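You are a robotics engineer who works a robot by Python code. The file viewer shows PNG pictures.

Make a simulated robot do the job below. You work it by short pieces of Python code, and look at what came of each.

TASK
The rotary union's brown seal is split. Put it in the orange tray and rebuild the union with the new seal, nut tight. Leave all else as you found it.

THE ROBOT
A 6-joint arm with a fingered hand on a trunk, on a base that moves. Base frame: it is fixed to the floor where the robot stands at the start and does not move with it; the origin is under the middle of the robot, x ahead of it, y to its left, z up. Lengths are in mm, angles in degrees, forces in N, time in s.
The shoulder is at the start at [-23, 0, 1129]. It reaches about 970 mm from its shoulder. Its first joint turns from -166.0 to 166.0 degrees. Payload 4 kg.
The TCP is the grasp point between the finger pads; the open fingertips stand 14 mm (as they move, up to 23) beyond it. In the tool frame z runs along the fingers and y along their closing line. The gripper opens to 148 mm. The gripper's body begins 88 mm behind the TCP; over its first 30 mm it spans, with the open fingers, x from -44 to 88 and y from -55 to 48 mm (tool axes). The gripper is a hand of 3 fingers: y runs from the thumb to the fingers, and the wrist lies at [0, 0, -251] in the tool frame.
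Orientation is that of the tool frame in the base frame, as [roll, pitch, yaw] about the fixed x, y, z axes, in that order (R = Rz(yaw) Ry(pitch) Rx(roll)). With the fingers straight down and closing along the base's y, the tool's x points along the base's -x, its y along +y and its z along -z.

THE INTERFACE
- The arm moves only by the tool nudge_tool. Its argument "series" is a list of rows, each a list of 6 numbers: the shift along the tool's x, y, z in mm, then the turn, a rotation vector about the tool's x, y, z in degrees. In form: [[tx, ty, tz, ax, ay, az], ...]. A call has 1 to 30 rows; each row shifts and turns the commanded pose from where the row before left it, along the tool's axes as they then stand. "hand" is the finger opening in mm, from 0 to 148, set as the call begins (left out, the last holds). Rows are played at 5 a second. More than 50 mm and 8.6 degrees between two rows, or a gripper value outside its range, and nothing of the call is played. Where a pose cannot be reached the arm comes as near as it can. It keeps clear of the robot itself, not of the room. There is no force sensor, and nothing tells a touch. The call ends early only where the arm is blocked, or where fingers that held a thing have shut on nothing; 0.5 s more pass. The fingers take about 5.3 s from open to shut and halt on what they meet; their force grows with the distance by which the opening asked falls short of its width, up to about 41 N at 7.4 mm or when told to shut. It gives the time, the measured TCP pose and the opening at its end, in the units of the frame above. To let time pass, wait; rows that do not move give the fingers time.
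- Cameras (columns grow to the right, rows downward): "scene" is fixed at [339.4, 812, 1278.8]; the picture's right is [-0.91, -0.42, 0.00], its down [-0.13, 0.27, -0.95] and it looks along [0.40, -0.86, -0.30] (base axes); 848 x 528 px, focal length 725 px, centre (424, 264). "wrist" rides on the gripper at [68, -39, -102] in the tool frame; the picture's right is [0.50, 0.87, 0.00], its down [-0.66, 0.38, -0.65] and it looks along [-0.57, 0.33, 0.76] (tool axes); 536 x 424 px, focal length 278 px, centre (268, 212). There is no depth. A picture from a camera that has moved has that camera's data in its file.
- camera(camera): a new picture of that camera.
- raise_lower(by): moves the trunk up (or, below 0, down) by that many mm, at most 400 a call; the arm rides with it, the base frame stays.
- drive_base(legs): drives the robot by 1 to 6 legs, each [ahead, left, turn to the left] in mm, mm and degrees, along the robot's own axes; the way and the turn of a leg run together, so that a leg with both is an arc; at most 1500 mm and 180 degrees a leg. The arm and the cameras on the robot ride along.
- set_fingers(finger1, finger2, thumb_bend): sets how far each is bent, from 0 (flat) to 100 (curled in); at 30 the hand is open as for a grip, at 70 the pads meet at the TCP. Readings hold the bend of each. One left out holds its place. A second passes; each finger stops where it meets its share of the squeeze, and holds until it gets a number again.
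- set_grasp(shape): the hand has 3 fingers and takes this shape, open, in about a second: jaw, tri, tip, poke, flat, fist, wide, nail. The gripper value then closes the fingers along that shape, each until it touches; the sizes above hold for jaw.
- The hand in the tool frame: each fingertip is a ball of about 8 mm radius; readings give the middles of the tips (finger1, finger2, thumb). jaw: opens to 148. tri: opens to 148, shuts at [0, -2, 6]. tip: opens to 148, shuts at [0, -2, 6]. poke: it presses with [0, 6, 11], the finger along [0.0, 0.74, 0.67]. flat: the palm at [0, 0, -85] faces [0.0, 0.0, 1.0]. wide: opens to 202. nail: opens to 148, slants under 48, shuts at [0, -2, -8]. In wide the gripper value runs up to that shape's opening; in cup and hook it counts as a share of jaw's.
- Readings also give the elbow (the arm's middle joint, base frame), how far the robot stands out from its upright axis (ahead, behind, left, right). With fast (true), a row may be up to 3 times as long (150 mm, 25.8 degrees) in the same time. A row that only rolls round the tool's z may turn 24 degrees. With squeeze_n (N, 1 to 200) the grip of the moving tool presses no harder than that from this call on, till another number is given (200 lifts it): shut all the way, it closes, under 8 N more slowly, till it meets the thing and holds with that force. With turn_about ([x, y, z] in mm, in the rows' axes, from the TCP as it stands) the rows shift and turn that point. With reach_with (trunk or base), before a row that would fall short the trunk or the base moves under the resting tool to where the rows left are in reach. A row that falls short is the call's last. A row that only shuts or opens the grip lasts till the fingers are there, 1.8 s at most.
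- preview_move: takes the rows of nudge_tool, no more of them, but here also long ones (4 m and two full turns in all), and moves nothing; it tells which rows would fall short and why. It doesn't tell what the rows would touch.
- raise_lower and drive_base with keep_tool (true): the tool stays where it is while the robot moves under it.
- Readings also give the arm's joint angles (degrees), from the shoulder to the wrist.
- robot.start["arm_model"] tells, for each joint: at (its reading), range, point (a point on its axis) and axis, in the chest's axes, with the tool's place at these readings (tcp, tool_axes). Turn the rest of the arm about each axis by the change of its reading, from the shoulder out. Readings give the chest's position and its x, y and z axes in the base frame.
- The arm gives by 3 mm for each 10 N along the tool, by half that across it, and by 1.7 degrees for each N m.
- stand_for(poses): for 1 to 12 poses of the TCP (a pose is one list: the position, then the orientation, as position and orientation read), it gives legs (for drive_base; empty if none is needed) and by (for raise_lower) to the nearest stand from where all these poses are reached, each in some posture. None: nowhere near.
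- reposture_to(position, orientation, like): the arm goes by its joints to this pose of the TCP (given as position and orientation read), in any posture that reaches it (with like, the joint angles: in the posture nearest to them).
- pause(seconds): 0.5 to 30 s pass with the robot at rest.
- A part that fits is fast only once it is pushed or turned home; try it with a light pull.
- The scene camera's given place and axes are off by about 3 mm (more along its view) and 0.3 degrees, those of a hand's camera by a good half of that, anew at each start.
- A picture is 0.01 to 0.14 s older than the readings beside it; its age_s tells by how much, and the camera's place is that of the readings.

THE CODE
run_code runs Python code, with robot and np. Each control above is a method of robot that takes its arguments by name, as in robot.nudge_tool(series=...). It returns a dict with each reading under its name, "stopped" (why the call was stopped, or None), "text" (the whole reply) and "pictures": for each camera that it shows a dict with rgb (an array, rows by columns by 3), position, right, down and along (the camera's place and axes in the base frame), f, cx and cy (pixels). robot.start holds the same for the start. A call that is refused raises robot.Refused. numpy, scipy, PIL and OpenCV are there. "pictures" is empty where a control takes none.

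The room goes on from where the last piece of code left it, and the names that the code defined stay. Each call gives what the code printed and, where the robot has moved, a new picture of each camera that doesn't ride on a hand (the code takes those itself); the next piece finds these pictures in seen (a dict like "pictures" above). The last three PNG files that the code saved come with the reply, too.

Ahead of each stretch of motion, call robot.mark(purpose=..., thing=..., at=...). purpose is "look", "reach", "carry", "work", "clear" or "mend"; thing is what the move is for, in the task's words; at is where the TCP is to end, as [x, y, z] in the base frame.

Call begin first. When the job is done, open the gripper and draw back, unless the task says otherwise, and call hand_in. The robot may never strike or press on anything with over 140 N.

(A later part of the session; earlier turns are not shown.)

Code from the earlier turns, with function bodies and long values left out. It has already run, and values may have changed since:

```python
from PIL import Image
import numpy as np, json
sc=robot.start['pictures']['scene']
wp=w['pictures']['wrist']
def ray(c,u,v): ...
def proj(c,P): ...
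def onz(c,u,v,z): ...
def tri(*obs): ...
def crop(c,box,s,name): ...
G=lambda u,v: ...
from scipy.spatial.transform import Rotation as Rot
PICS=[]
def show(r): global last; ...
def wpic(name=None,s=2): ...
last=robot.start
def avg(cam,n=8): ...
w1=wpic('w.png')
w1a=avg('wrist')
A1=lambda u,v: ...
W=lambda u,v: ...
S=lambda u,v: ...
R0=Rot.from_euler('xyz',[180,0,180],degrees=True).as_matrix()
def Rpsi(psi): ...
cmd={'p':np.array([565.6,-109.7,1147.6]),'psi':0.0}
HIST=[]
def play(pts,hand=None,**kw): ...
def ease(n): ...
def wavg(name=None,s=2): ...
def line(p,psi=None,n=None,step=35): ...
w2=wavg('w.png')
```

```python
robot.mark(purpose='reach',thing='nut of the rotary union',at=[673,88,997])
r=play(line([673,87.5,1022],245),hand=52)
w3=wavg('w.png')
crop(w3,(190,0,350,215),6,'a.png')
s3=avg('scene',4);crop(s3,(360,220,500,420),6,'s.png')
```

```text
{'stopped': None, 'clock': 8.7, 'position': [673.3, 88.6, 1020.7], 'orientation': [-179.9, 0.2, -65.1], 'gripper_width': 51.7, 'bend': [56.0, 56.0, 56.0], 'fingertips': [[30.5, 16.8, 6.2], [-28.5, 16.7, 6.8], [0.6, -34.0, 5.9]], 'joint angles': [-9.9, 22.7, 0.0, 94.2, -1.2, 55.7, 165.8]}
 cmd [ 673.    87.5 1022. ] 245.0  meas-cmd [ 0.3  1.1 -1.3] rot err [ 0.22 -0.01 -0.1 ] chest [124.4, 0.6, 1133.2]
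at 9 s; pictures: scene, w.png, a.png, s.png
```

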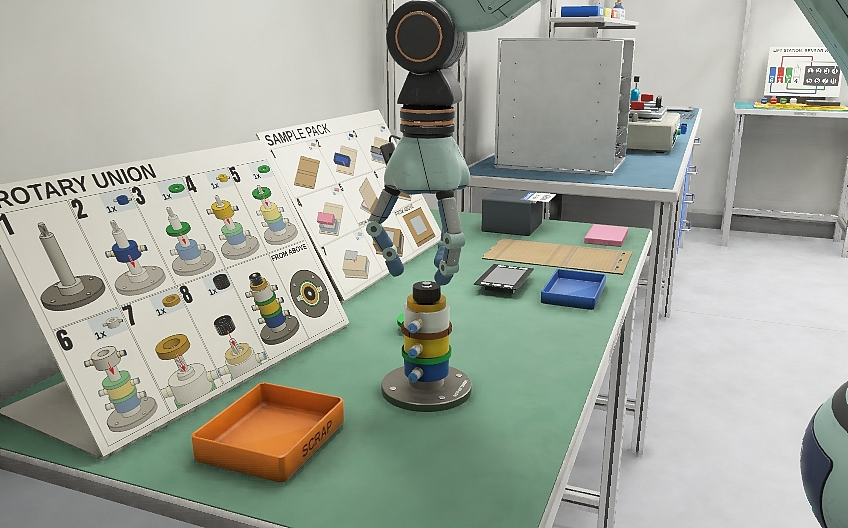

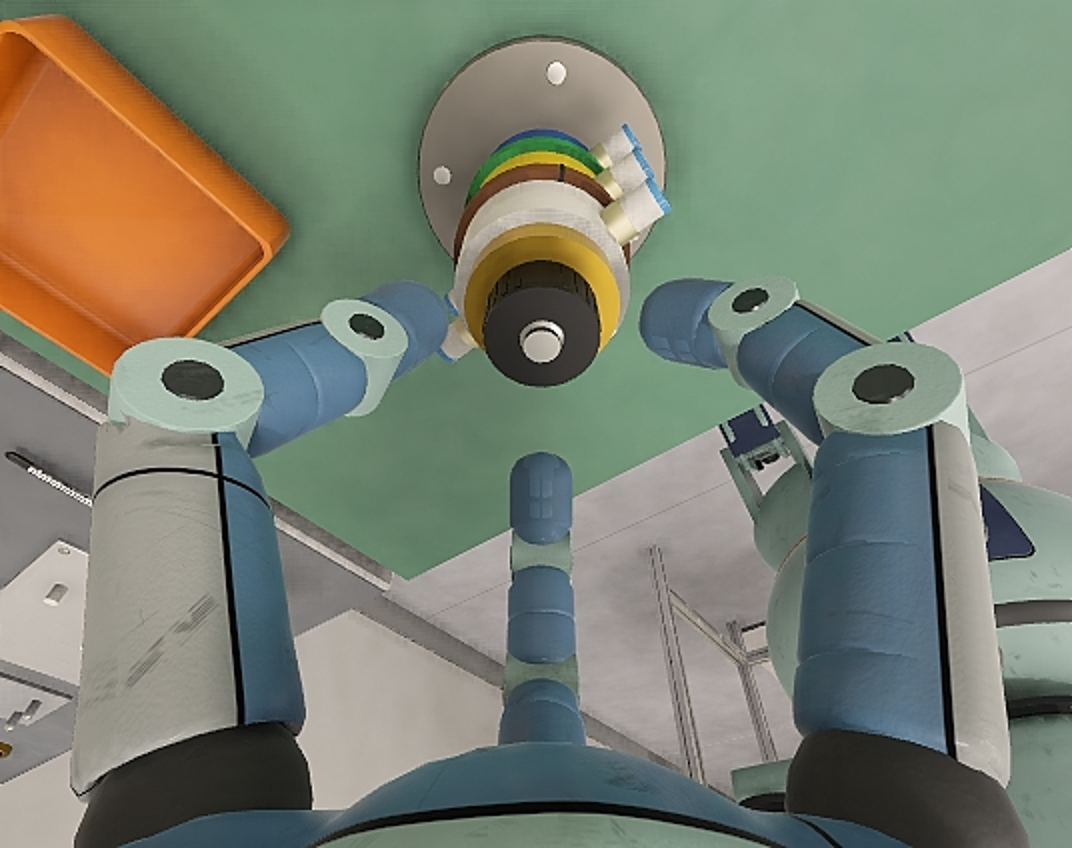

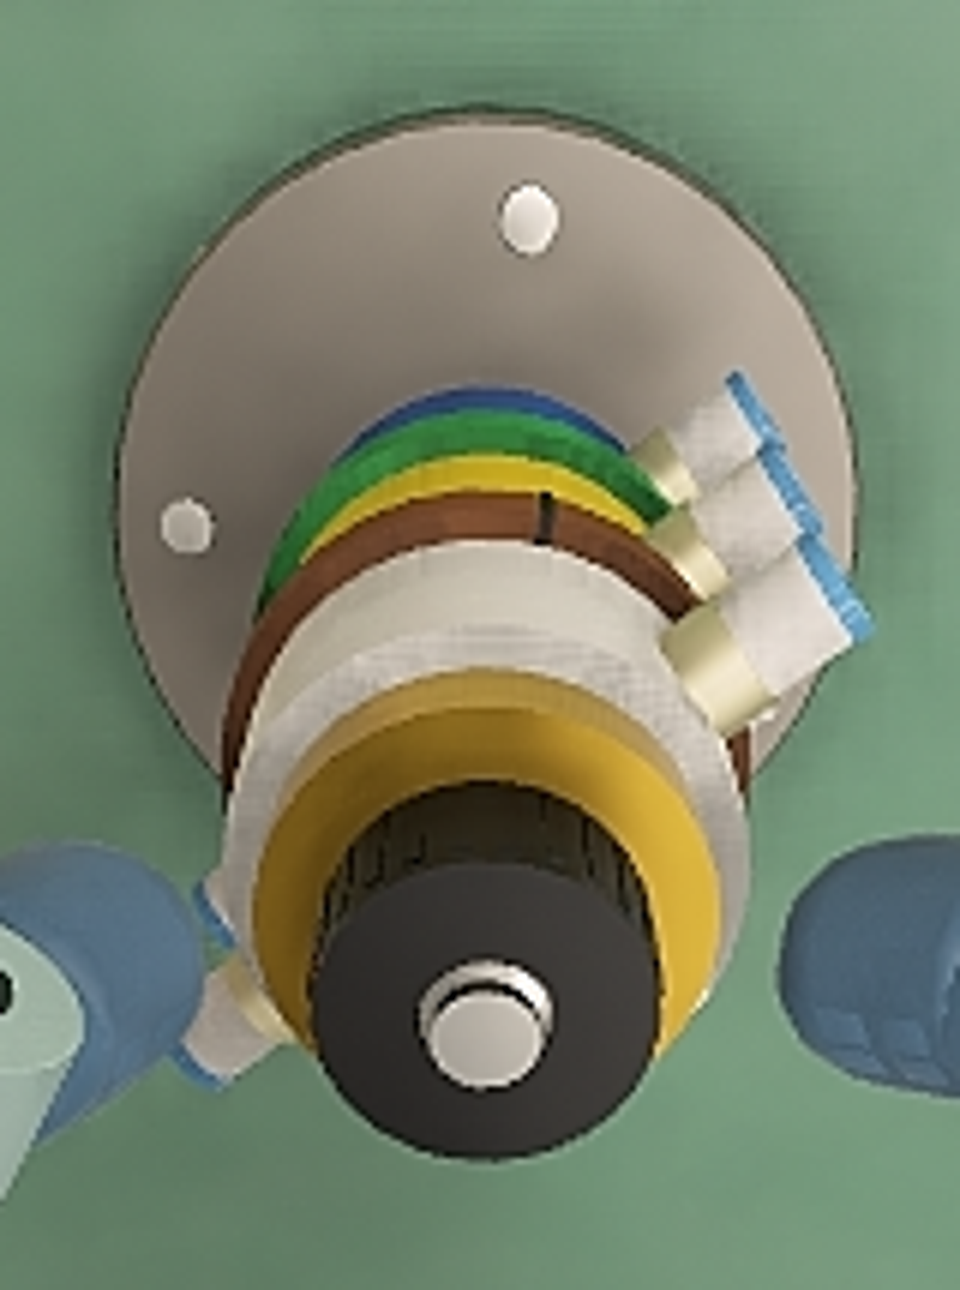

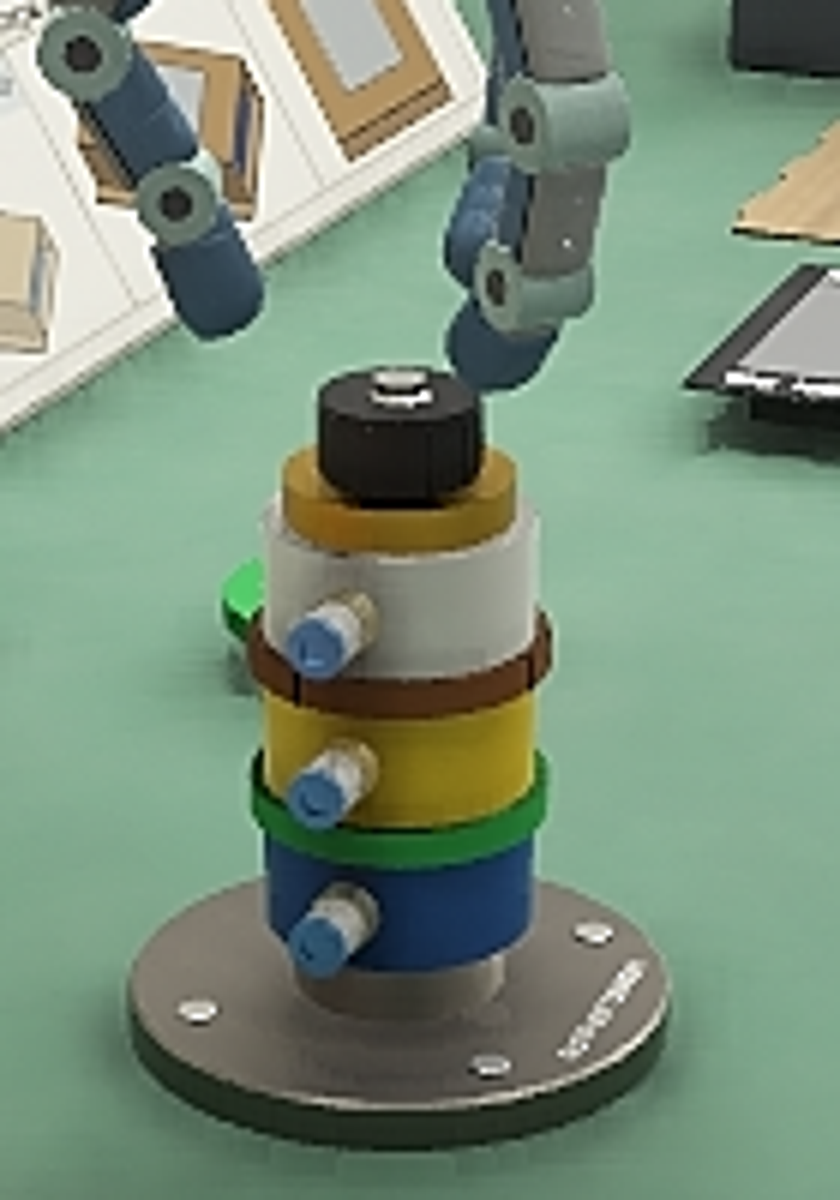

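```python
from scipy.optimize import least_squares
from scipy.ndimage import map_coordinates
from PIL import ImageDraw
A2=lambda u,v:(w2,210+u/8,5+v/8)
A3=lambda u,v:(w3,190+u/6,v/6)
print('stud',tri(A2(488,1007),A3(486,1041)),tri(A2(488,1007),A3(486,1041),A1(628,983)))
print('screw BL',tri(A2(696,249),A3(187,526)))
print('screw BR',tri(A1(188,490),A3(529,219)))
def circ(x,y,z,r,n=90):
    t=np.linspace(0,2*np.pi,n);return np.c_[x+r*np.cos(t),y+r*np.sin(t),np.full(n,z)]
def overlay(c,box,s,circs,name,pts=()):
    im=Image.fromarray(c['rgb']).crop(box); im=im.resize((im.width*s,im.height*s),Image.BICUBIC);d=ImageDraw.Draw(im)
    for cc in circs:
        q=(proj(c,circ(*cc))-np.array(box[:2]))*s
        for a in q: d.ellipse([a[0]-1,a[1]-1,a[0]+1,a[1]+1],fill=(255,0,0))
    for P in pts:
        a=(proj(c,P)-np.array(box[:2]))*s;d.ellipse([a[0]-3,a[1]-3,a[0]+3,a[1]+3],fill=(255,0,255))
    im.save(name);return im
def fitc(obs,x0,fix={}):
    names=['x','y','z','r'];free=[i for i,n in enumerate(names) if n not in fix]
    def full(v):
        f=np.array(x0,float)
        for i,n in enumerate(names):
            if n in fix:f[i]=fix[n]
        f[free]=v;return f
    def res(v):
        f=full(v);return [np.linalg.norm(onz(c,u,w,f[2])[:2]-f[:2])-f[3] for c,u,w in obs]
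    s=least_squares(res,np.array(x0,float)[free],loss='soft_l1',f_scale=0.4);return full(s.x),float(np.sqrt(np.mean(np.square(s.fun))))
print('nut top',fitc([A2(488,808),A2(305,975),A2(672,975),A2(488,1161),A3(486,862),A3(311,1005),A3(662,1005),A3(486,1162)],[673,88,997,16]))
print('washer top',fitc([A2(488,655),A2(239,900),A2(739,900),A2(330,1095),A2(640,1097),A3(486,707),A3(254,915),A3(719,915),A3(316,1056),A3(658,1056)],[673,88,980,22]))
print('white top',fitc([A2(500,575),A2(207,880),A2(771,880),A3(486,623),A3(222,870),A3(750,870)],[673,88,970,27]))
print('base top',fitc([A2(488,62),A2(64,520),A2(909,520),A2(203,850),A2(775,850),A3(486,121),A3(119,510),A3(853,510),A3(220,768),A3(750,772)],[673,88,870,55]))
S6=lambda u,v:(sc,360+u/6,220+v/6)
def front_z(u,v,r,ax=(673,88)):
    o,d=ray(*S6(u,v));dist=np.linalg.norm(np.array(ax)-o[:2])-r
    return o[2]+d[2]*dist/np.linalg.norm(d[:2])
for n,v,rr in [('stud top',379,0),('nut top',422,16),('nut bot',499,16),('washer top',511,22.5),('washer bot',552,22.5),('white top',559,26.5),('white bot',679,26.5),('seal top',682,30),('seal bot',718,30),('yel bot',827,26.5),('green top',832,30),('green bot',868,30),('blue bot',972,26.5),('base top',1107,55),('base bot',1146,55)]:
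    print(n,round(front_z(400,v,rr),1))
```

```text
stud (array([ 673.83,   87.01, 1003.52]), [1.017648370082012, 1.017648370082149]) (array([ 672.65,   87.1 , 1001.29]), [1.9963889833705855, 0.8985132328997961, 1.351481376726657])
screw BL (array([701.4 , 118.18, 880.79]), [1.6259633785362984, 1.625963378536441])
screw BR (array([702.54,  58.47, 877.34]), [0.39915358820983293, 0.3991535882097079])
nut top (array([ 674.09,   87.35, 1001.19,   15.16]), 0.7977595354685961)
washer top (array([673.87,  86.36, 986.12,  21.52]), 0.9636888949526676)
white top (array([674.37,  86.47, 979.33,  25.45]), 1.1476665904679877)
base top (array([673.97,  85.97, 881.05,  51.2 ]), 1.4070956491168374)
stud top 1004.7
nut top 1001.5
nut bot 985.9
washer top 985.9
washer bot 977.6
white top 977.7
white bot 953.1
seal top 954.0
seal bot 946.5
yel bot 922.2
green top 922.7
green bot 915.1
blue bot 891.2
base top 877.1
base bot 868.8
at 9 s; pictures: none, as the robot has not moved
```

```python
OBS={
'stud':[A1(628,983),A2(488,1007),A3(486,1041),S(533,187),W(762,570)],
'FR':[A1(403,210),S(792,923),W(702,146)],
'FL':[A1(714,358),A2(189,361),S(654,1101),W(866,203)],
'BL':[A2(696,249),A3(187,526),S(264,1027)],
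'BR':[A1(188,490),A3(529,219)],
'peg':[(w1a,200+318/12,160+360/12),(wp,163+(985-660)/12,222+355/12),(w2,702/2,399/2)],
'tFR':[W(925,447),(sc,1370/4,130+1072/4),(w3,270/2,251/2)],
'tFL':[W(1190,530),(sc,1128/4,130+1312/4),(w1a,838/2,510/2)],
'tBL':[W(1035,654),(sc,772/4,130+1222/4),(w1a,767/2,567/2)],
'tBR':[(sc,1050/4,130+1014/4),(w1a,673/2,536/2)],
'gBR':[W(170,385),(sc,1395/4,130+778/4),(w1a,438/2,454/2)],
'tabc':[(w3,409/2,579/2),(wp,893/2,449/2)],
}
del OBS['tabc']
w1a['tcp']=w1['tcp'];w1a['ori']=w1['ori']
def Rc(c): return np.c_[c['right'],c['down'],c['along']]
def adj(c,d):
    R=Rc(c);R2=R@Rot.from_rotvec(d[3:6],degrees=True).as_matrix()
    q=dict(c);q['position']=c['position']+R@d[:3];q['right'],q['down'],q['along']=R2.T;return q
def projk(c,P,k,fs=0):
    uv=(proj(c,P)-[c['cx'],c['cy']])/c['f'];r2=(uv**2).sum(-1,keepdims=True)
    return uv*(1+k*r2)*c['f']*(1+fs)+[c['cx'],c['cy']]
def BA(OBS,views,sk=0.05,sf=0.01):
    names=list(OBS);P0=np.array([tri(*OBS[n])[0] for n in names]);nv=len(views)
    def un(x): return x[:6],x[6:12],x[12:16],x[16:16+6*nv].reshape(nv,6),x[16+6*nv:].reshape(-1,3)
    def res(x):
        dw,ds,k,dv,P=un(x);out=[dw/[1,1,1.5,.2,.2,.2],ds/[2,2,4,.3,.3,.3],k/[sk,sk,sf,sf]]
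        cams={id(sc):(adj(sc,ds),k[1],k[3])}
        for v,d in zip(views,dv):
            cams[id(v)]=(adj(v,dw+d),k[0],k[2]);out.append(d/([.5]*3+[.05]*3))
        for n,p in zip(names,P):
            for c,u,w in OBS[n]:
                cc,kk,ff=cams[id(c)];out.append((projk(cc,p,kk,ff)-[u,w])/(0.7 if n[0] in 'tg' else 0.25))
        return np.concatenate(out)
    s=least_squares(res,np.r_[np.zeros(16+6*nv),P0.ravel()])
    dw,ds,k,dv,P=un(s.x);print('cost',2*s.cost,len(s.fun)-len(s.x),'dw',dw,'ds',ds,'k',np.round(k,4).tolist());print(dv)
    for n,p in zip(names,P):print(n,p)
    return dw,ds,k
BA(OBS,[wp,w1a,w2,w3],1e-5,1e-5);out=BA(OBS,[wp,w1a,w2,w3])
```

```text
cost 34.285833727751566 35 dw [-0.83 -1.15 -3.47 -0.02 -0.25  0.19] ds [ 0.74  1.65  1.06 -0.23 -0.02 -0.05] k [0.0, 0.0, -0.0, 0.0]
[[-0.32 -0.04  0.04  0.01 -0.02  0.02]
 [ 0.33 -0.03  0.07  0.    0.02  0.02]
 [-0.24  0.04 -0.3  -0.02  0.   -0.01]
 [ 0.02 -0.25 -0.2   0.01 -0.01 -0.02]]
stud [673.06  88.05 999.07]
FR [643.85  55.24 872.5 ]
FL [640.43 116.7  872.42]
BL [702.23 120.14 872.08]
BR [704.98  58.34 873.02]
peg [762.73 -76.37 883.86]
tFR [725.08 197.1  891.15]
tFL [717.21 321.12 889.3 ]
tBL [820.97 327.38 890.81]
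tBR [829.06 203.33 889.66]
gBR [864.82 -49.08 863.22]
cost 33.34555030600908 35 dw [-0.86 -0.97 -3.03  0.02 -0.26  0.2 ] ds [ 0.69  1.58  0.06 -0.23 -0.02 -0.05] k [0.007, 0.0053, -0.0042, -0.0001]
[[-0.28 -0.11  0.1   0.02 -0.02  0.02]
 [ 0.26  0.01  0.12 -0.    0.01  0.02]
 [-0.25  0.1  -0.37 -0.02  0.   -0.01]
 [ 0.06 -0.23 -0.18  0.01 -0.01 -0.01]]
stud [673.02  88.07 999.16]
FR [643.72  55.22 872.44]
FL [640.34 116.76 872.36]
BL [702.25 120.12 872.  ]
BR [704.87  58.37 872.93]
peg [763.06 -76.71 883.49]
tFR [725.09 197.18 891.1 ]
tFL [717.2  321.3  889.29]
tBL [820.95 327.55 890.9 ]
tBR [829.08 203.51 889.72]
gBR [865.15 -49.51 863.05]
at 9 s; pictures: none, as the robot has not moved
```

```python
dw,ds,k=BA(OBS,[wp,w1a,w2,w3],1e-5,1e-5)
def tipsW(r,tips=None):
    Rm=Rot.from_euler('xyz',r['orientation'],degrees=True).as_matrix()
    return np.array(r['position'])+np.array(r['fingertips'] if tips is None else tips)@Rm.T
def ovtips(c,box,s,T,name):
    im=Image.fromarray(c['rgb']).crop(box); im=im.resize((im.width*s,im.height*s),Image.BICUBIC);d=ImageDraw.Draw(im)
    for P in T:
        v=P-c['position'];v/=np.linalg.norm(v);a=np.cross(v,[0,0,1.]);a/=np.linalg.norm(a);b=np.cross(v,a)
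        for t in np.linspace(0,6.28,50):
            q=(proj(c,P+8*(a*np.cos(t)+b*np.sin(t)))-np.array(box[:2]))*s;d.ellipse([q[0]-1,q[1]-1,q[0]+1,q[1]+1],fill=(255,0,0))
    im.save(name)
T=tipsW(last,[[29.4,17,6],[-29.4,17,6],[0,-34,6]])
ovtips(adj(s3,ds),(370,240,470,320),10,T,'s.png')
ovtips(adj(w3,dw),(160,110,380,290),5,T,'a.png')
```

```text
cost 34.285833727751566 35 dw [-0.83 -1.15 -3.47 -0.02 -0.25  0.19] ds [ 0.74  1.65  1.06 -0.23 -0.02 -0.05] k [0.0, 0.0, -0.0, 0.0]
[[-0.32 -0.04  0.04  0.01 -0.02  0.02]
 [ 0.33 -0.03  0.07  0.    0.02  0.02]
 [-0.24  0.04 -0.3  -0.02  0.   -0.01]
 [ 0.02 -0.25 -0.2   0.01 -0.01 -0.02]]
stud [673.06  88.05 999.07]
FR [643.85  55.24 872.5 ]
FL [640.43 116.7  872.42]
BL [702.23 120.14 872.08]
BR [704.98  58.34 873.02]
peg [762.73 -76.37 883.86]
tFR [725.08 197.1  891.15]
tFL [717.21 321.12 889.3 ]
tBL [820.97 327.38 890.81]
tBR [829.06 203.33 889.66]
gBR [864.82 -49.08 863.22]
at 9 s; pictures: s.png, a.png
```

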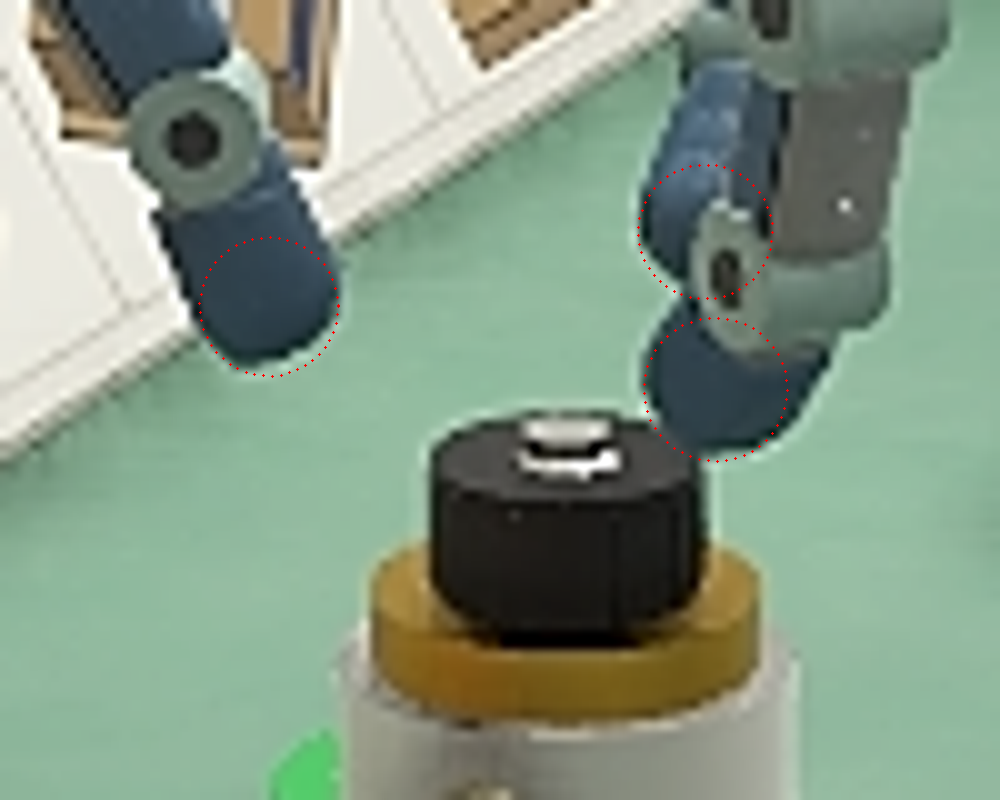

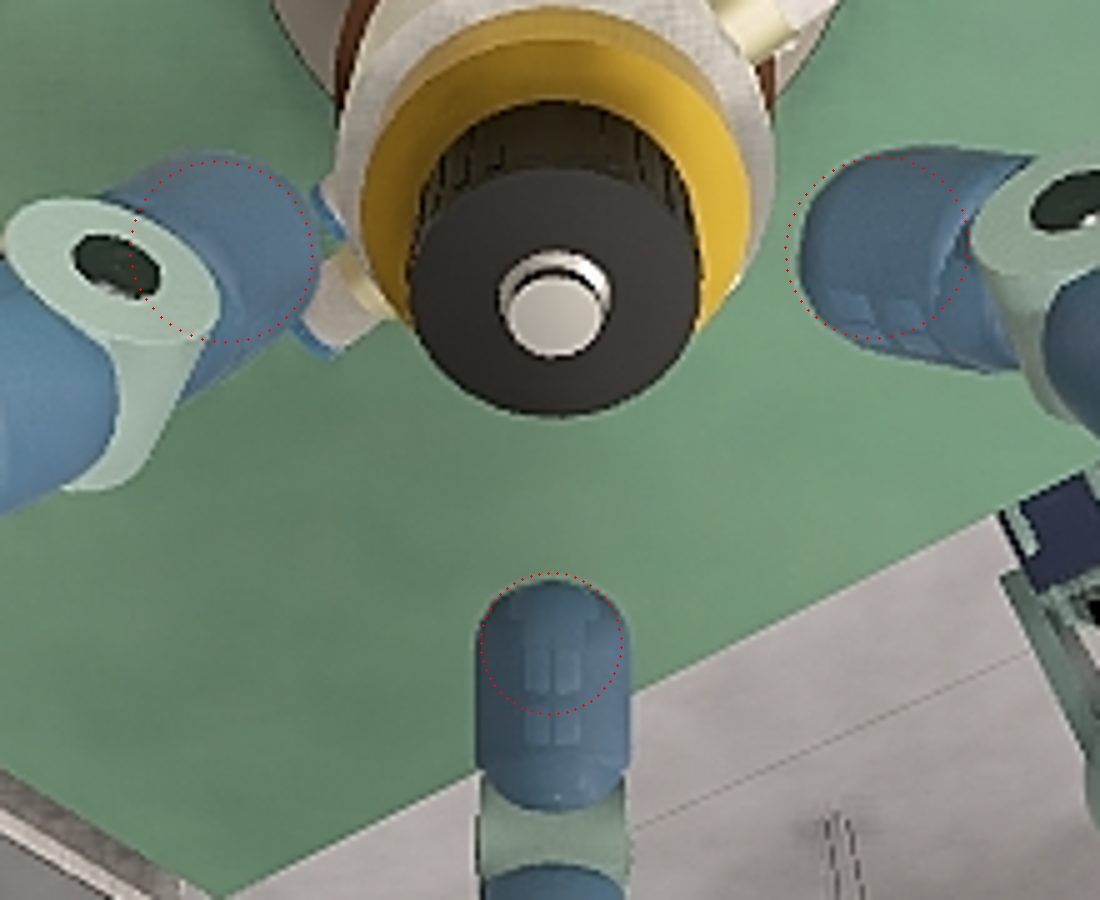

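```python
AX=np.array([673.0,87.7])
robot.mark(purpose='reach',thing='nut of the rotary union',at=[673,87.7,996.3])
r=play(line([*AX,996.3],n=3))
def hold(n=1): return [np.r_[cmd['p'],cmd['psi']]]*n
r=play(hold(1),hand=0)
def look(tag=''):
    w=wavg();s=avg('scene',3)
    crop(w,(150,20,390,280),4,'a%s.png'%tag);crop(s,(370,230,490,380),7,'s%s.png'%tag);w['scene']=s;return w
w4=look()
```

```text
{'stopped': None, 'clock': 9.8, 'position': [673.8, 88.4, 995.0], 'orientation': [-179.9, 0.2, -65.1], 'gripper_width': 51.7, 'bend': [56.0, 56.0, 56.0], 'fingertips': [[30.5, 16.8, 6.2], [-28.5, 16.7, 6.8], [0.6, -34.0, 5.9]], 'joint angles': [-9.9, 24.6, 0.0, 95.7, -1.3, 52.4, 165.7]}
 cmd [673.   87.7 996.3] 245.0  meas-cmd [ 0.8  0.7 -1.3] rot err [ 0.22 -0.01 -0.1 ] chest [124.3, 0.6, 1133.3]
{'stopped': None, 'clock': 11.5, 'position': [674.8, 88.4, 993.3], 'orientation': [-179.8, 0.1, -65.2], 'gripper_width': 26.8, 'bend': [64.0, 64.0, 63.0], 'fingertips': [[15.8, 11.1, 4.7], [-17.8, 10.9, 5.3], [0.7, -19.0, 4.7]], 'joint angles': [-9.9, 24.7, 0.0, 95.7, -1.3, 52.3, 165.8]}
 cmd [673.   87.7 996.3] 245.0  meas-cmd [ 1.8  0.7 -3. ] rot err [ 0.17 -0.14 -0.2 ] chest [124.8, 0.6, 1133.2]
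at 11 s; pictures: scene, a.png, s.png
```

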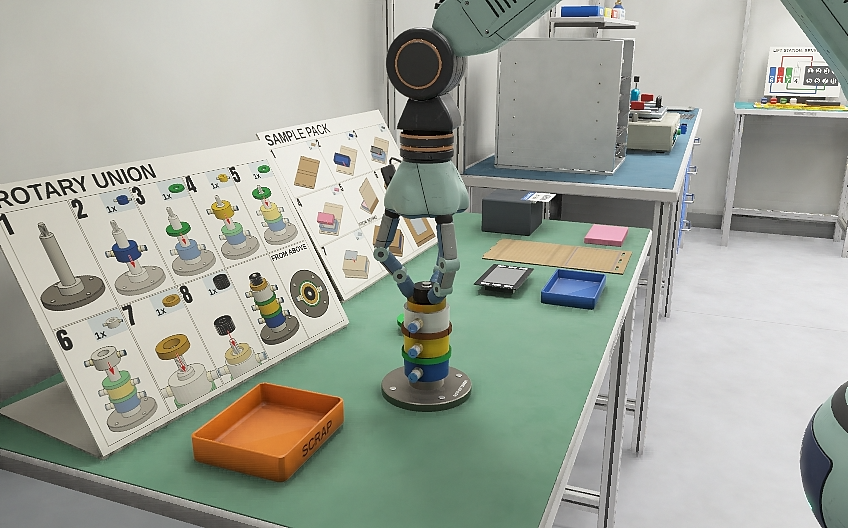

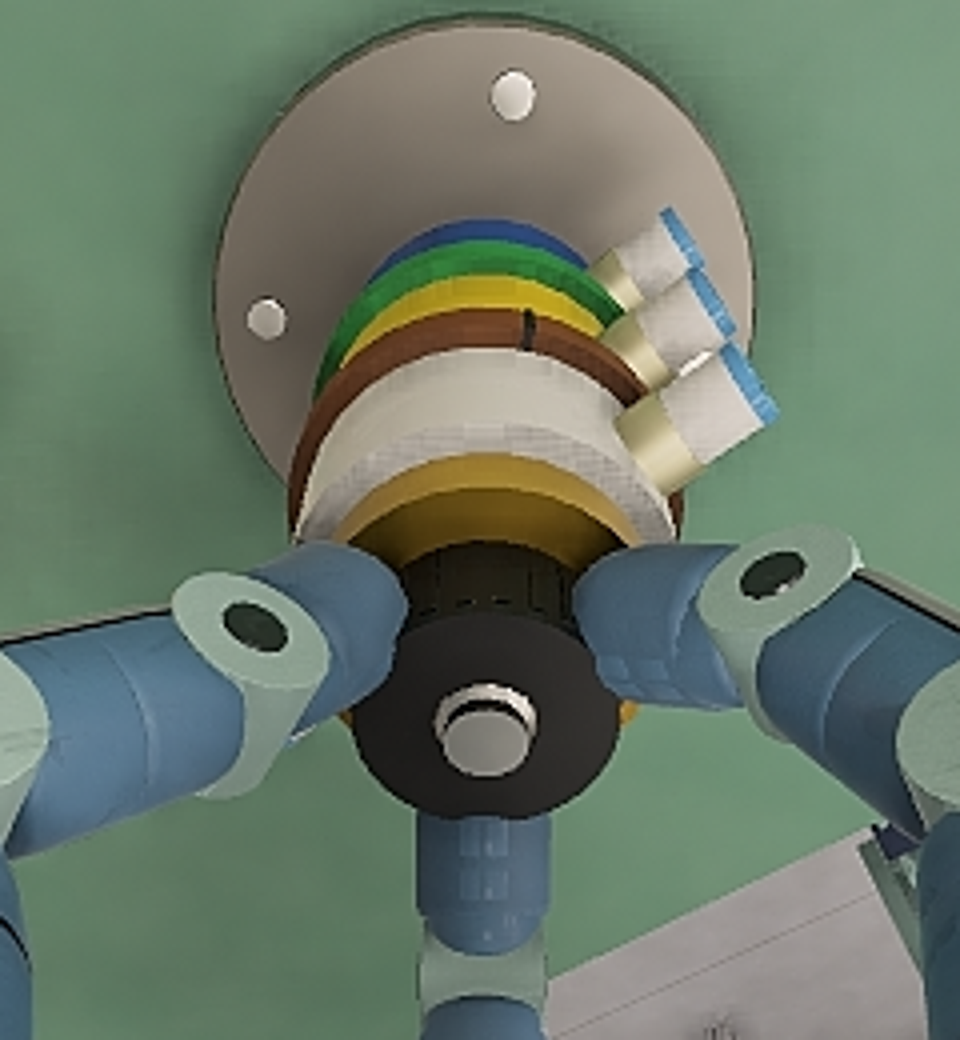

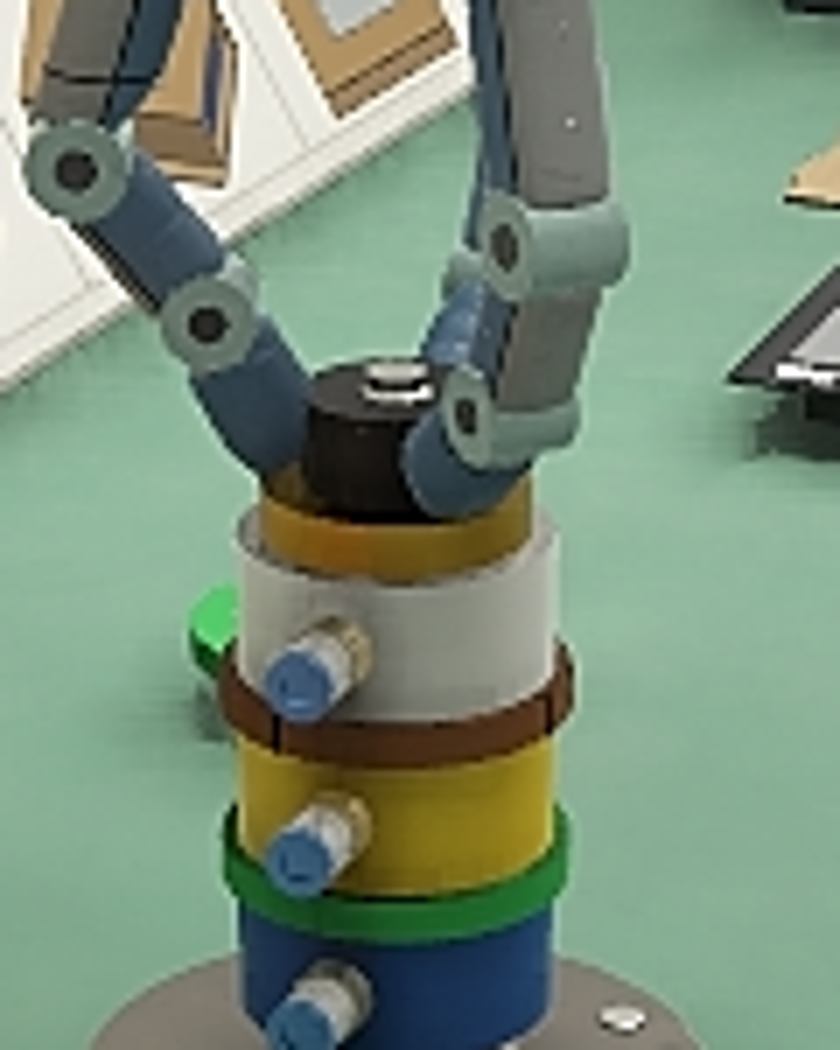

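```python
def roll(psi,step=20):
    n=int(np.ceil(abs(psi-cmd['psi'])/step))
    return [np.r_[cmd['p'],cmd['psi']+(psi-cmd['psi'])*(i+1)/n] for i in range(n)]
robot.mark(purpose='work',thing='nut of the rotary union',at=[673,87.7,996.3])
r=play([np.r_[cmd['p'],a] for a in (239,229,215,200,185,170,155,140,125)])
w5=look()
```

```text
{'stopped': None, 'clock': 14.3, 'position': [672.4, 89.6, 994.7], 'orientation': [179.8, 0.1, 55.2], 'gripper_width': 27.1, 'bend': [64.0, 64.0, 63.0], 'fingertips': [[17.0, 9.4, 6.6], [-17.0, 11.1, 5.0], [0.7, -19.0, 4.7]], 'joint angles': [-10.2, 24.5, 0.0, 95.9, -1.9, 52.2, 46.1]}
 cmd [673.   87.7 996.3] 125.0  meas-cmd [-0.6  1.9 -1.6] rot err [-0.2  -0.11  0.2 ] chest [124.7, 0.9, 1133.2]
at 14 s; pictures: scene, a.png, s.png
```

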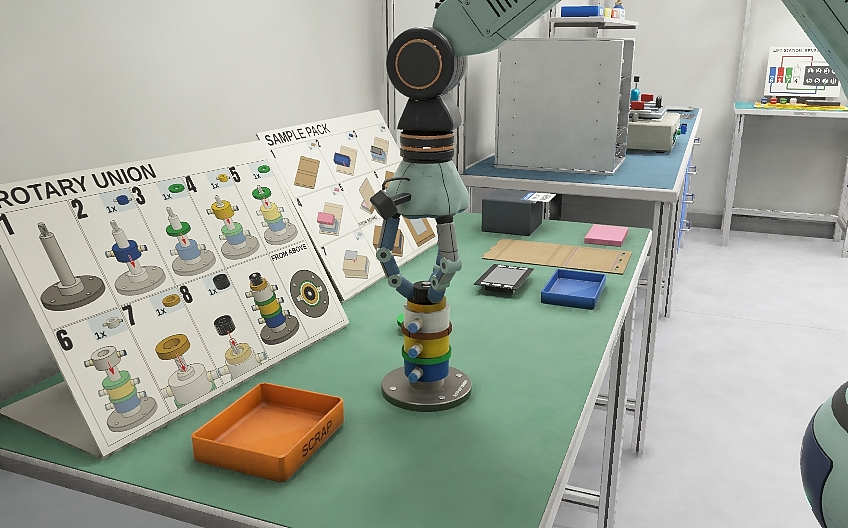

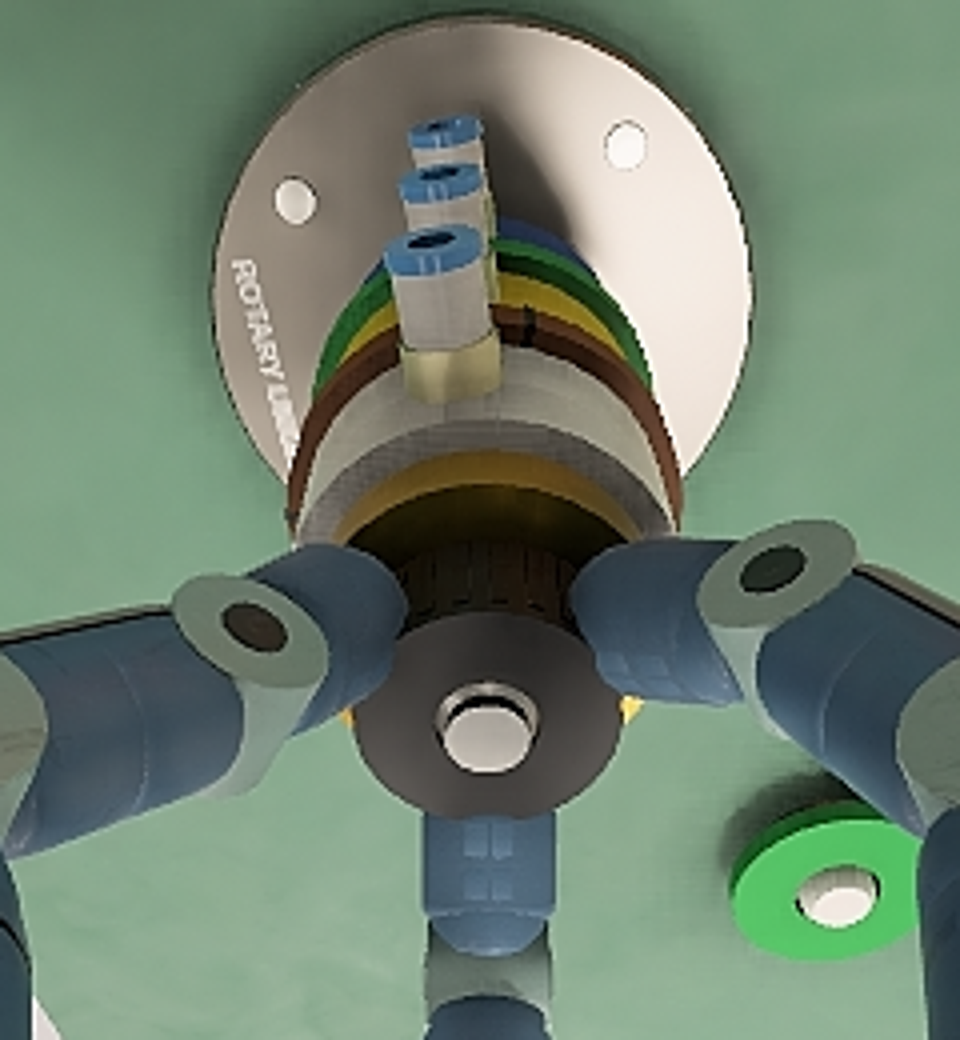

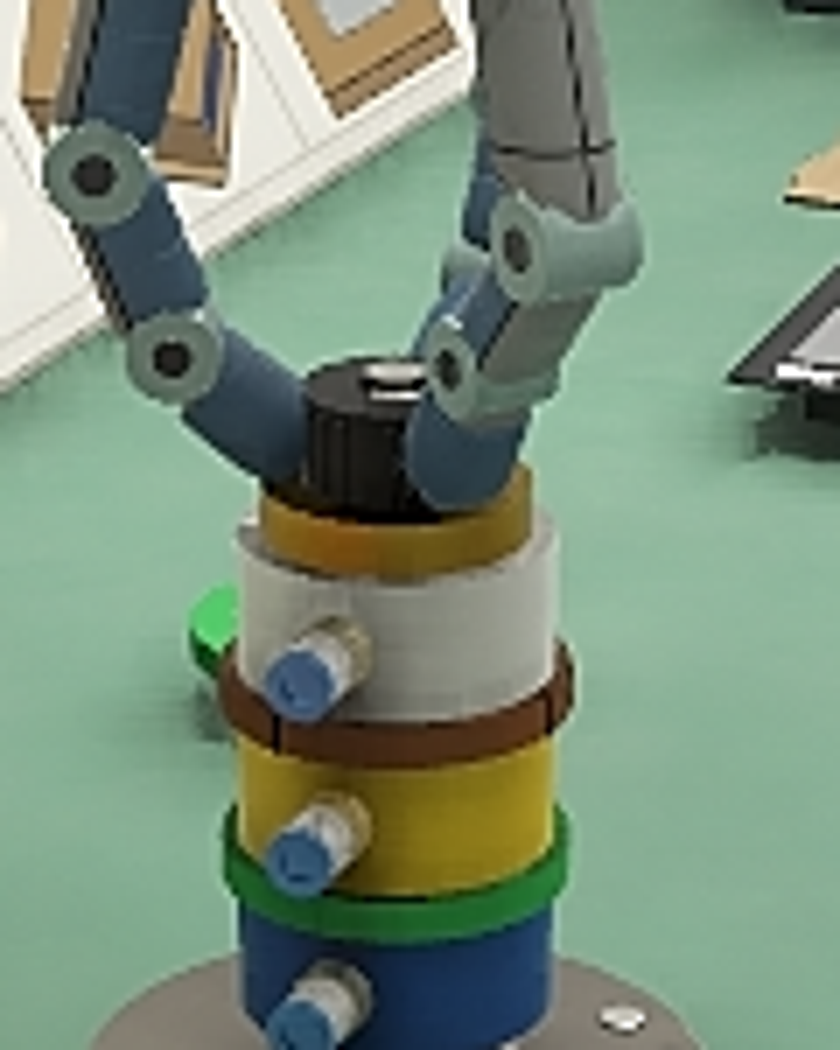

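```python
r=play(roll(-90,20))
w6=look()
```

```text
{'stopped': None, 'clock': 16.9, 'position': [674.1, 87.1, 996.4], 'orientation': [179.9, 0.2, -89.9], 'gripper_width': 27.1, 'bend': [64.0, 64.0, 62.0], 'fingertips': [[16.5, 10.0, 4.8], [-17.1, 10.0, 4.4], [0.7, -19.0, 4.7]], 'joint angles': [-9.9, 24.5, 0.0, 95.7, -1.3, 52.5, -169.5]}
 cmd [673.   87.7 996.3] -90.0  meas-cmd [ 1.1 -0.6  0.1] rot err [0.2 0.1 0.1] chest [124.9, 0.8, 1133.3]
at 17 s; pictures: scene, a.png, s.png
```

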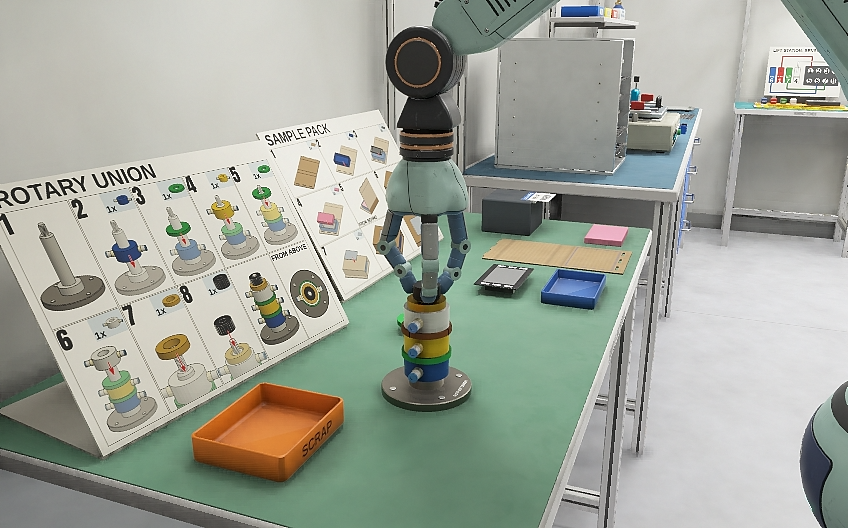

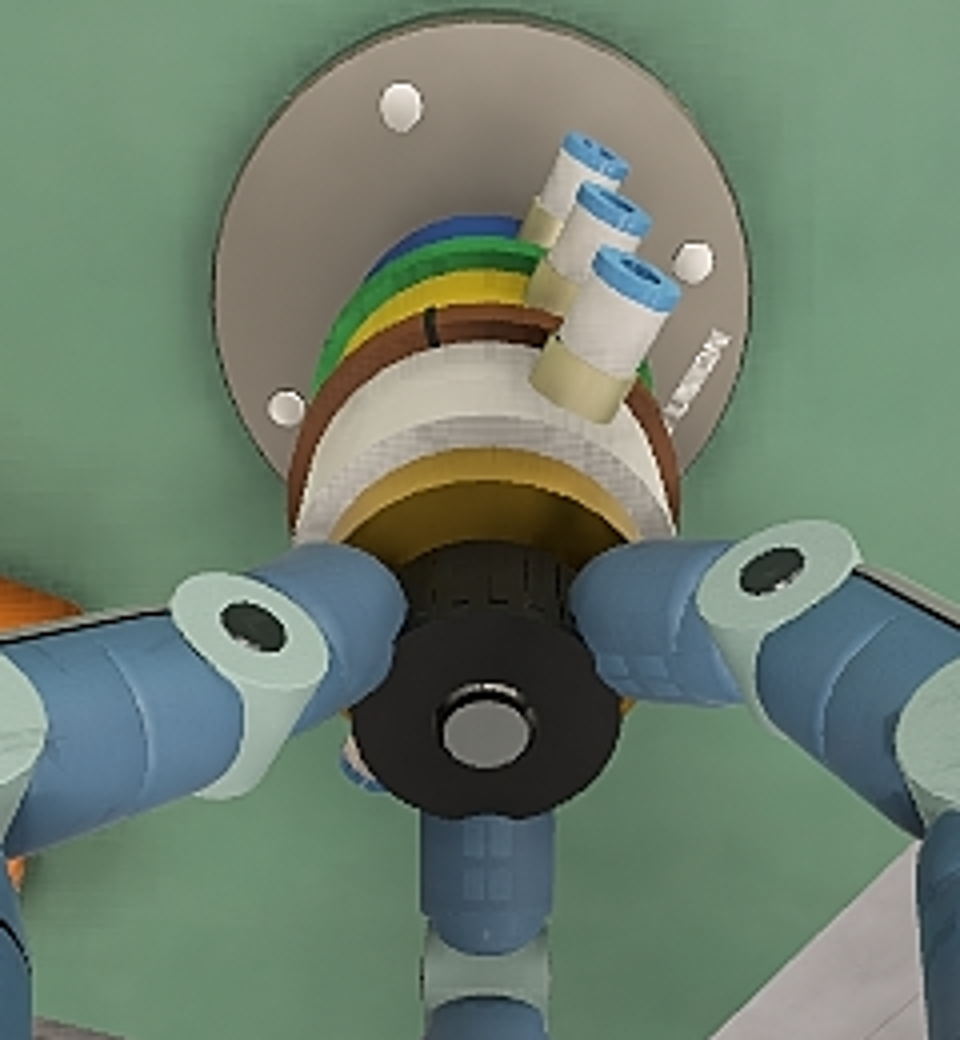

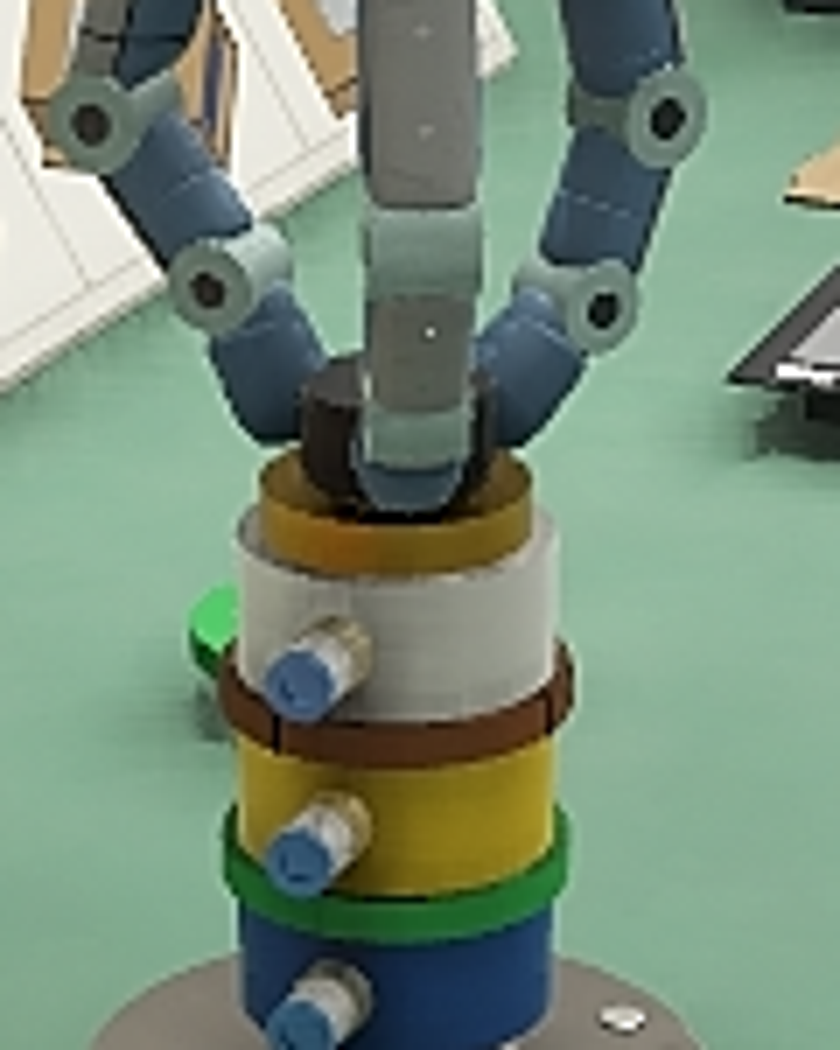

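```python
robot.mark(purpose='work',thing='nut of the rotary union',at=[673,87.7,1000])
r=play(line([*AX,1000.0],n=2))
w7=look()
```

```text
{'stopped': None, 'clock': 17.6, 'position': [673.4, 87.6, 996.6], 'orientation': [179.8, 0.2, -89.9], 'gripper_width': 27.1, 'bend': [64.0, 64.0, 62.0], 'fingertips': [[17.0, 9.8, 5.5], [-17.1, 10.0, 4.4], [0.7, -19.0, 4.7]], 'joint angles': [-9.9, 24.5, 0.0, 95.6, -1.3, 52.8, -169.5]}
 cmd [ 673.    87.7 1000. ] -90.0  meas-cmd [ 0.4 -0.1 -3.4] rot err [0.2 0.2 0.1] chest [124.6, -0.3, 1132.6]
at 18 s; pictures: scene, a.png, s.png
```

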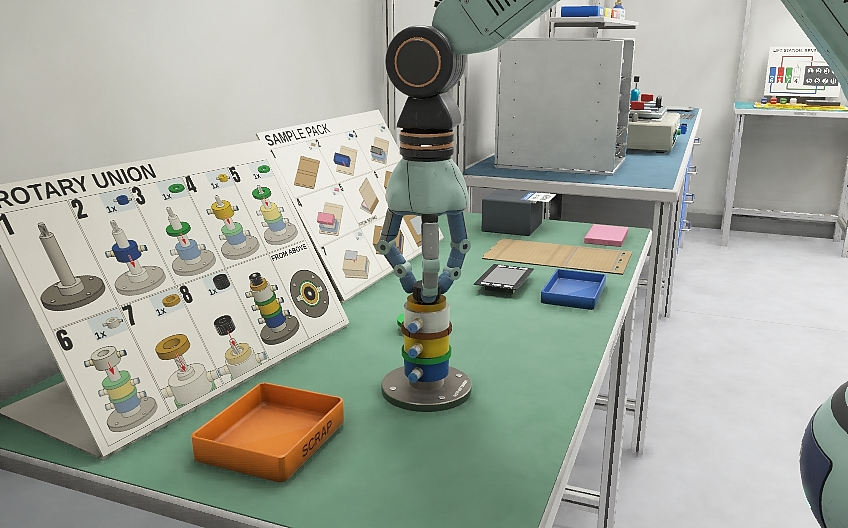

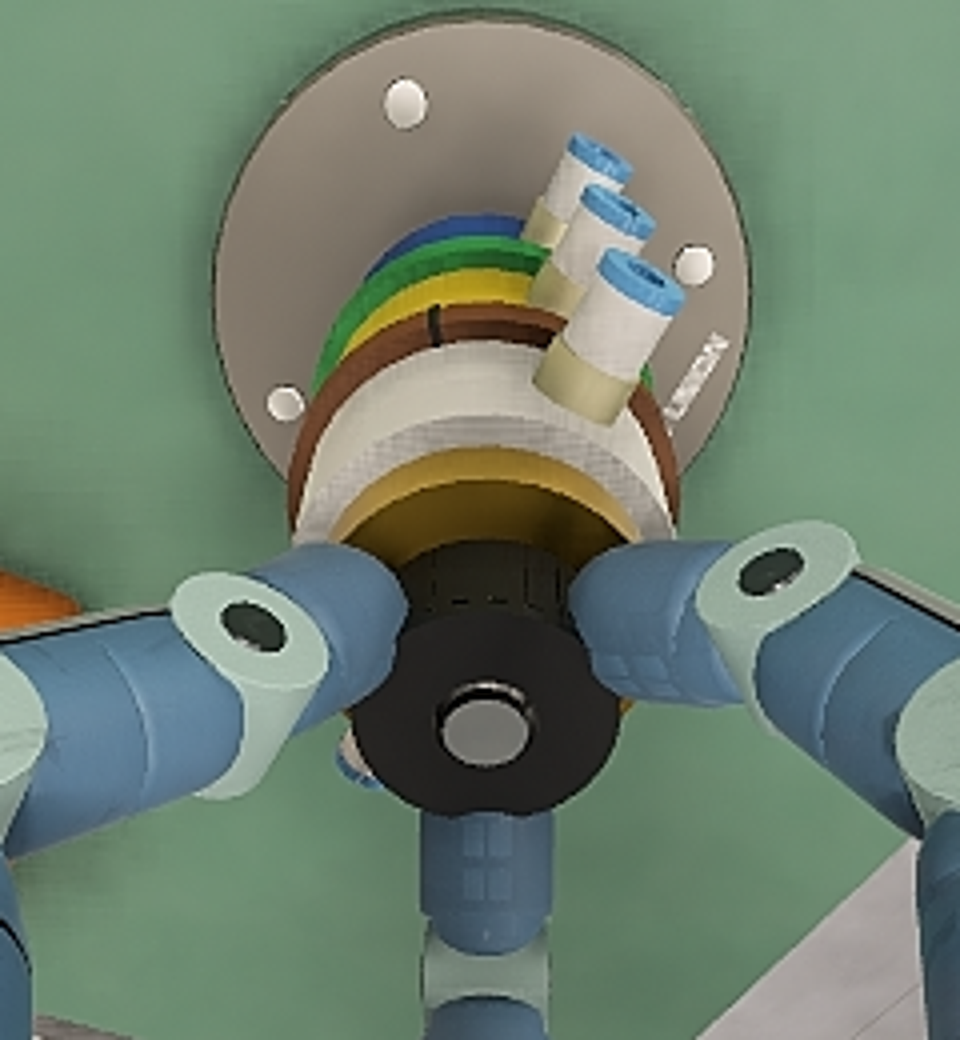

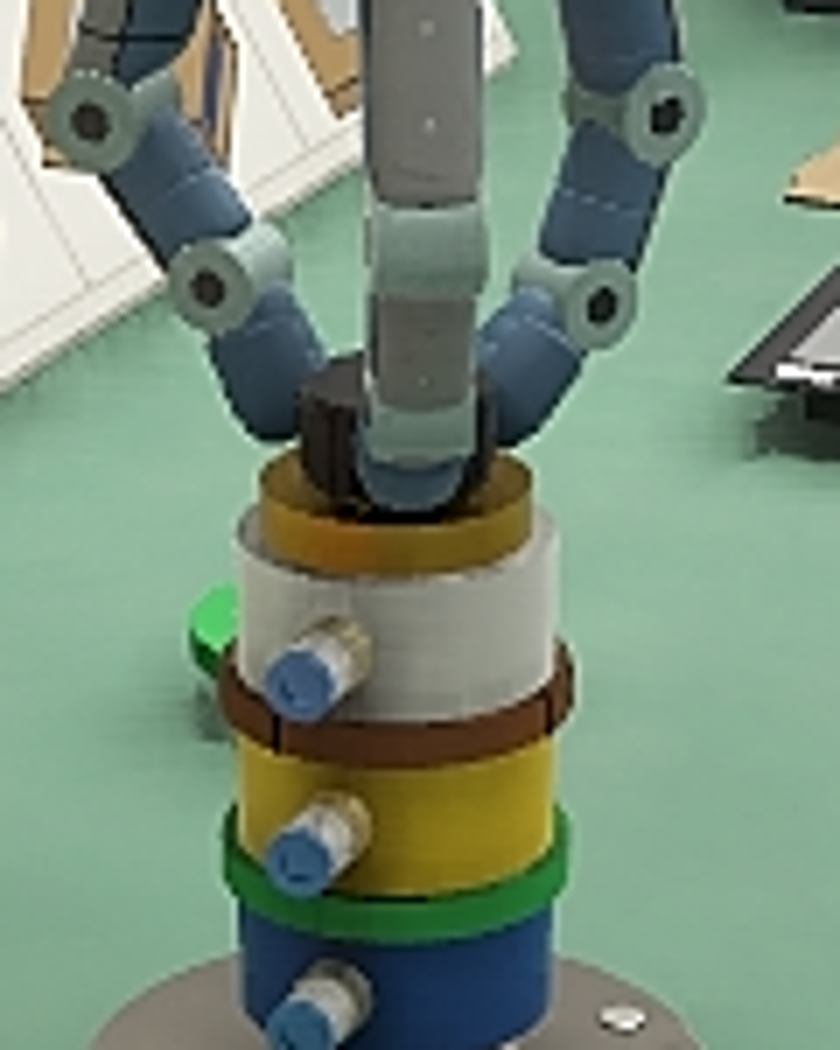

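```python
robot.mark(purpose='work',thing='nut of the rotary union',at=[673,87.7,1001])
z=998.3
r=play([np.r_[AX,z,-90]]*3+[np.r_[AX,z,a] for a in np.linspace(-90,245,16)[1:]],hand=42)
r=play(hold(1),hand=0)
r=play([np.r_[AX,z+1.3,239],np.r_[AX,z+2.6,231]]+[np.r_[AX,z+2.6,a] for a in np.linspace(231,-90,16)[1:]])
w8=look()
```

```text
{'stopped': None, 'clock': 22.3, 'position': [673.1, 88.0, 998.1], 'orientation': [-179.8, 0.1, -64.8], 'gripper_width': 41.7, 'bend': [59.0, 59.0, 59.0], 'fingertips': [[25.1, 15.6, 4.9], [-24.9, 15.5, 5.9], [0.4, -28.8, 6.3]], 'joint angles': [-9.9, 24.4, 0.0, 95.6, -1.4, 52.7, 165.5]}
 cmd [673.   87.7 998.3] 245.0  meas-cmd [ 0.1  0.3 -0.2] rot err [ 0.18 -0.14  0.2 ] chest [123.3, 0.4, 1133.4]
{'stopped': None, 'clock': 24.7, 'position': [673.0, 87.9, 997.6], 'orientation': [-179.9, 0.2, -64.8], 'gripper_width': 28.3, 'bend': [64.0, 64.0, 62.0], 'fingertips': [[16.9, 9.5, 5.2], [-17.1, 9.7, 5.1], [0.2, -20.5, 5.1]], 'joint angles': [-9.9, 24.4, 0.0, 95.7, -1.3, 52.7, 165.3]}
 cmd [673.   87.7 998.3] 245.0  meas-cmd [ 0.   0.2 -0.7] rot err [ 0.22 -0.01  0.2 ] chest [123.4, 0.8, 1133.4]
{'stopped': None, 'clock': 28.5, 'position': [673.3, 87.2, 998.5], 'orientation': [179.7, 0.1, -90.0], 'gripper_width': 29.1, 'bend': [64.0, 64.0, 62.0], 'fingertips': [[16.4, 11.9, 5.3], [-17.1, 9.7, 5.1], [0.5, -20.2, 3.8]], 'joint angles': [-9.9, 24.4, 0.0, 95.3, -1.3, 53.2, -169.5]}
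 cmd [ 673.    87.7 1000.9] -90.0  meas-cmd [ 0.3 -0.5 -2.4] rot err [0.1 0.3 0. ] chest [123.8, 0.9, 1133.5]
at 29 s; pictures: scene, a.png, s.png
```

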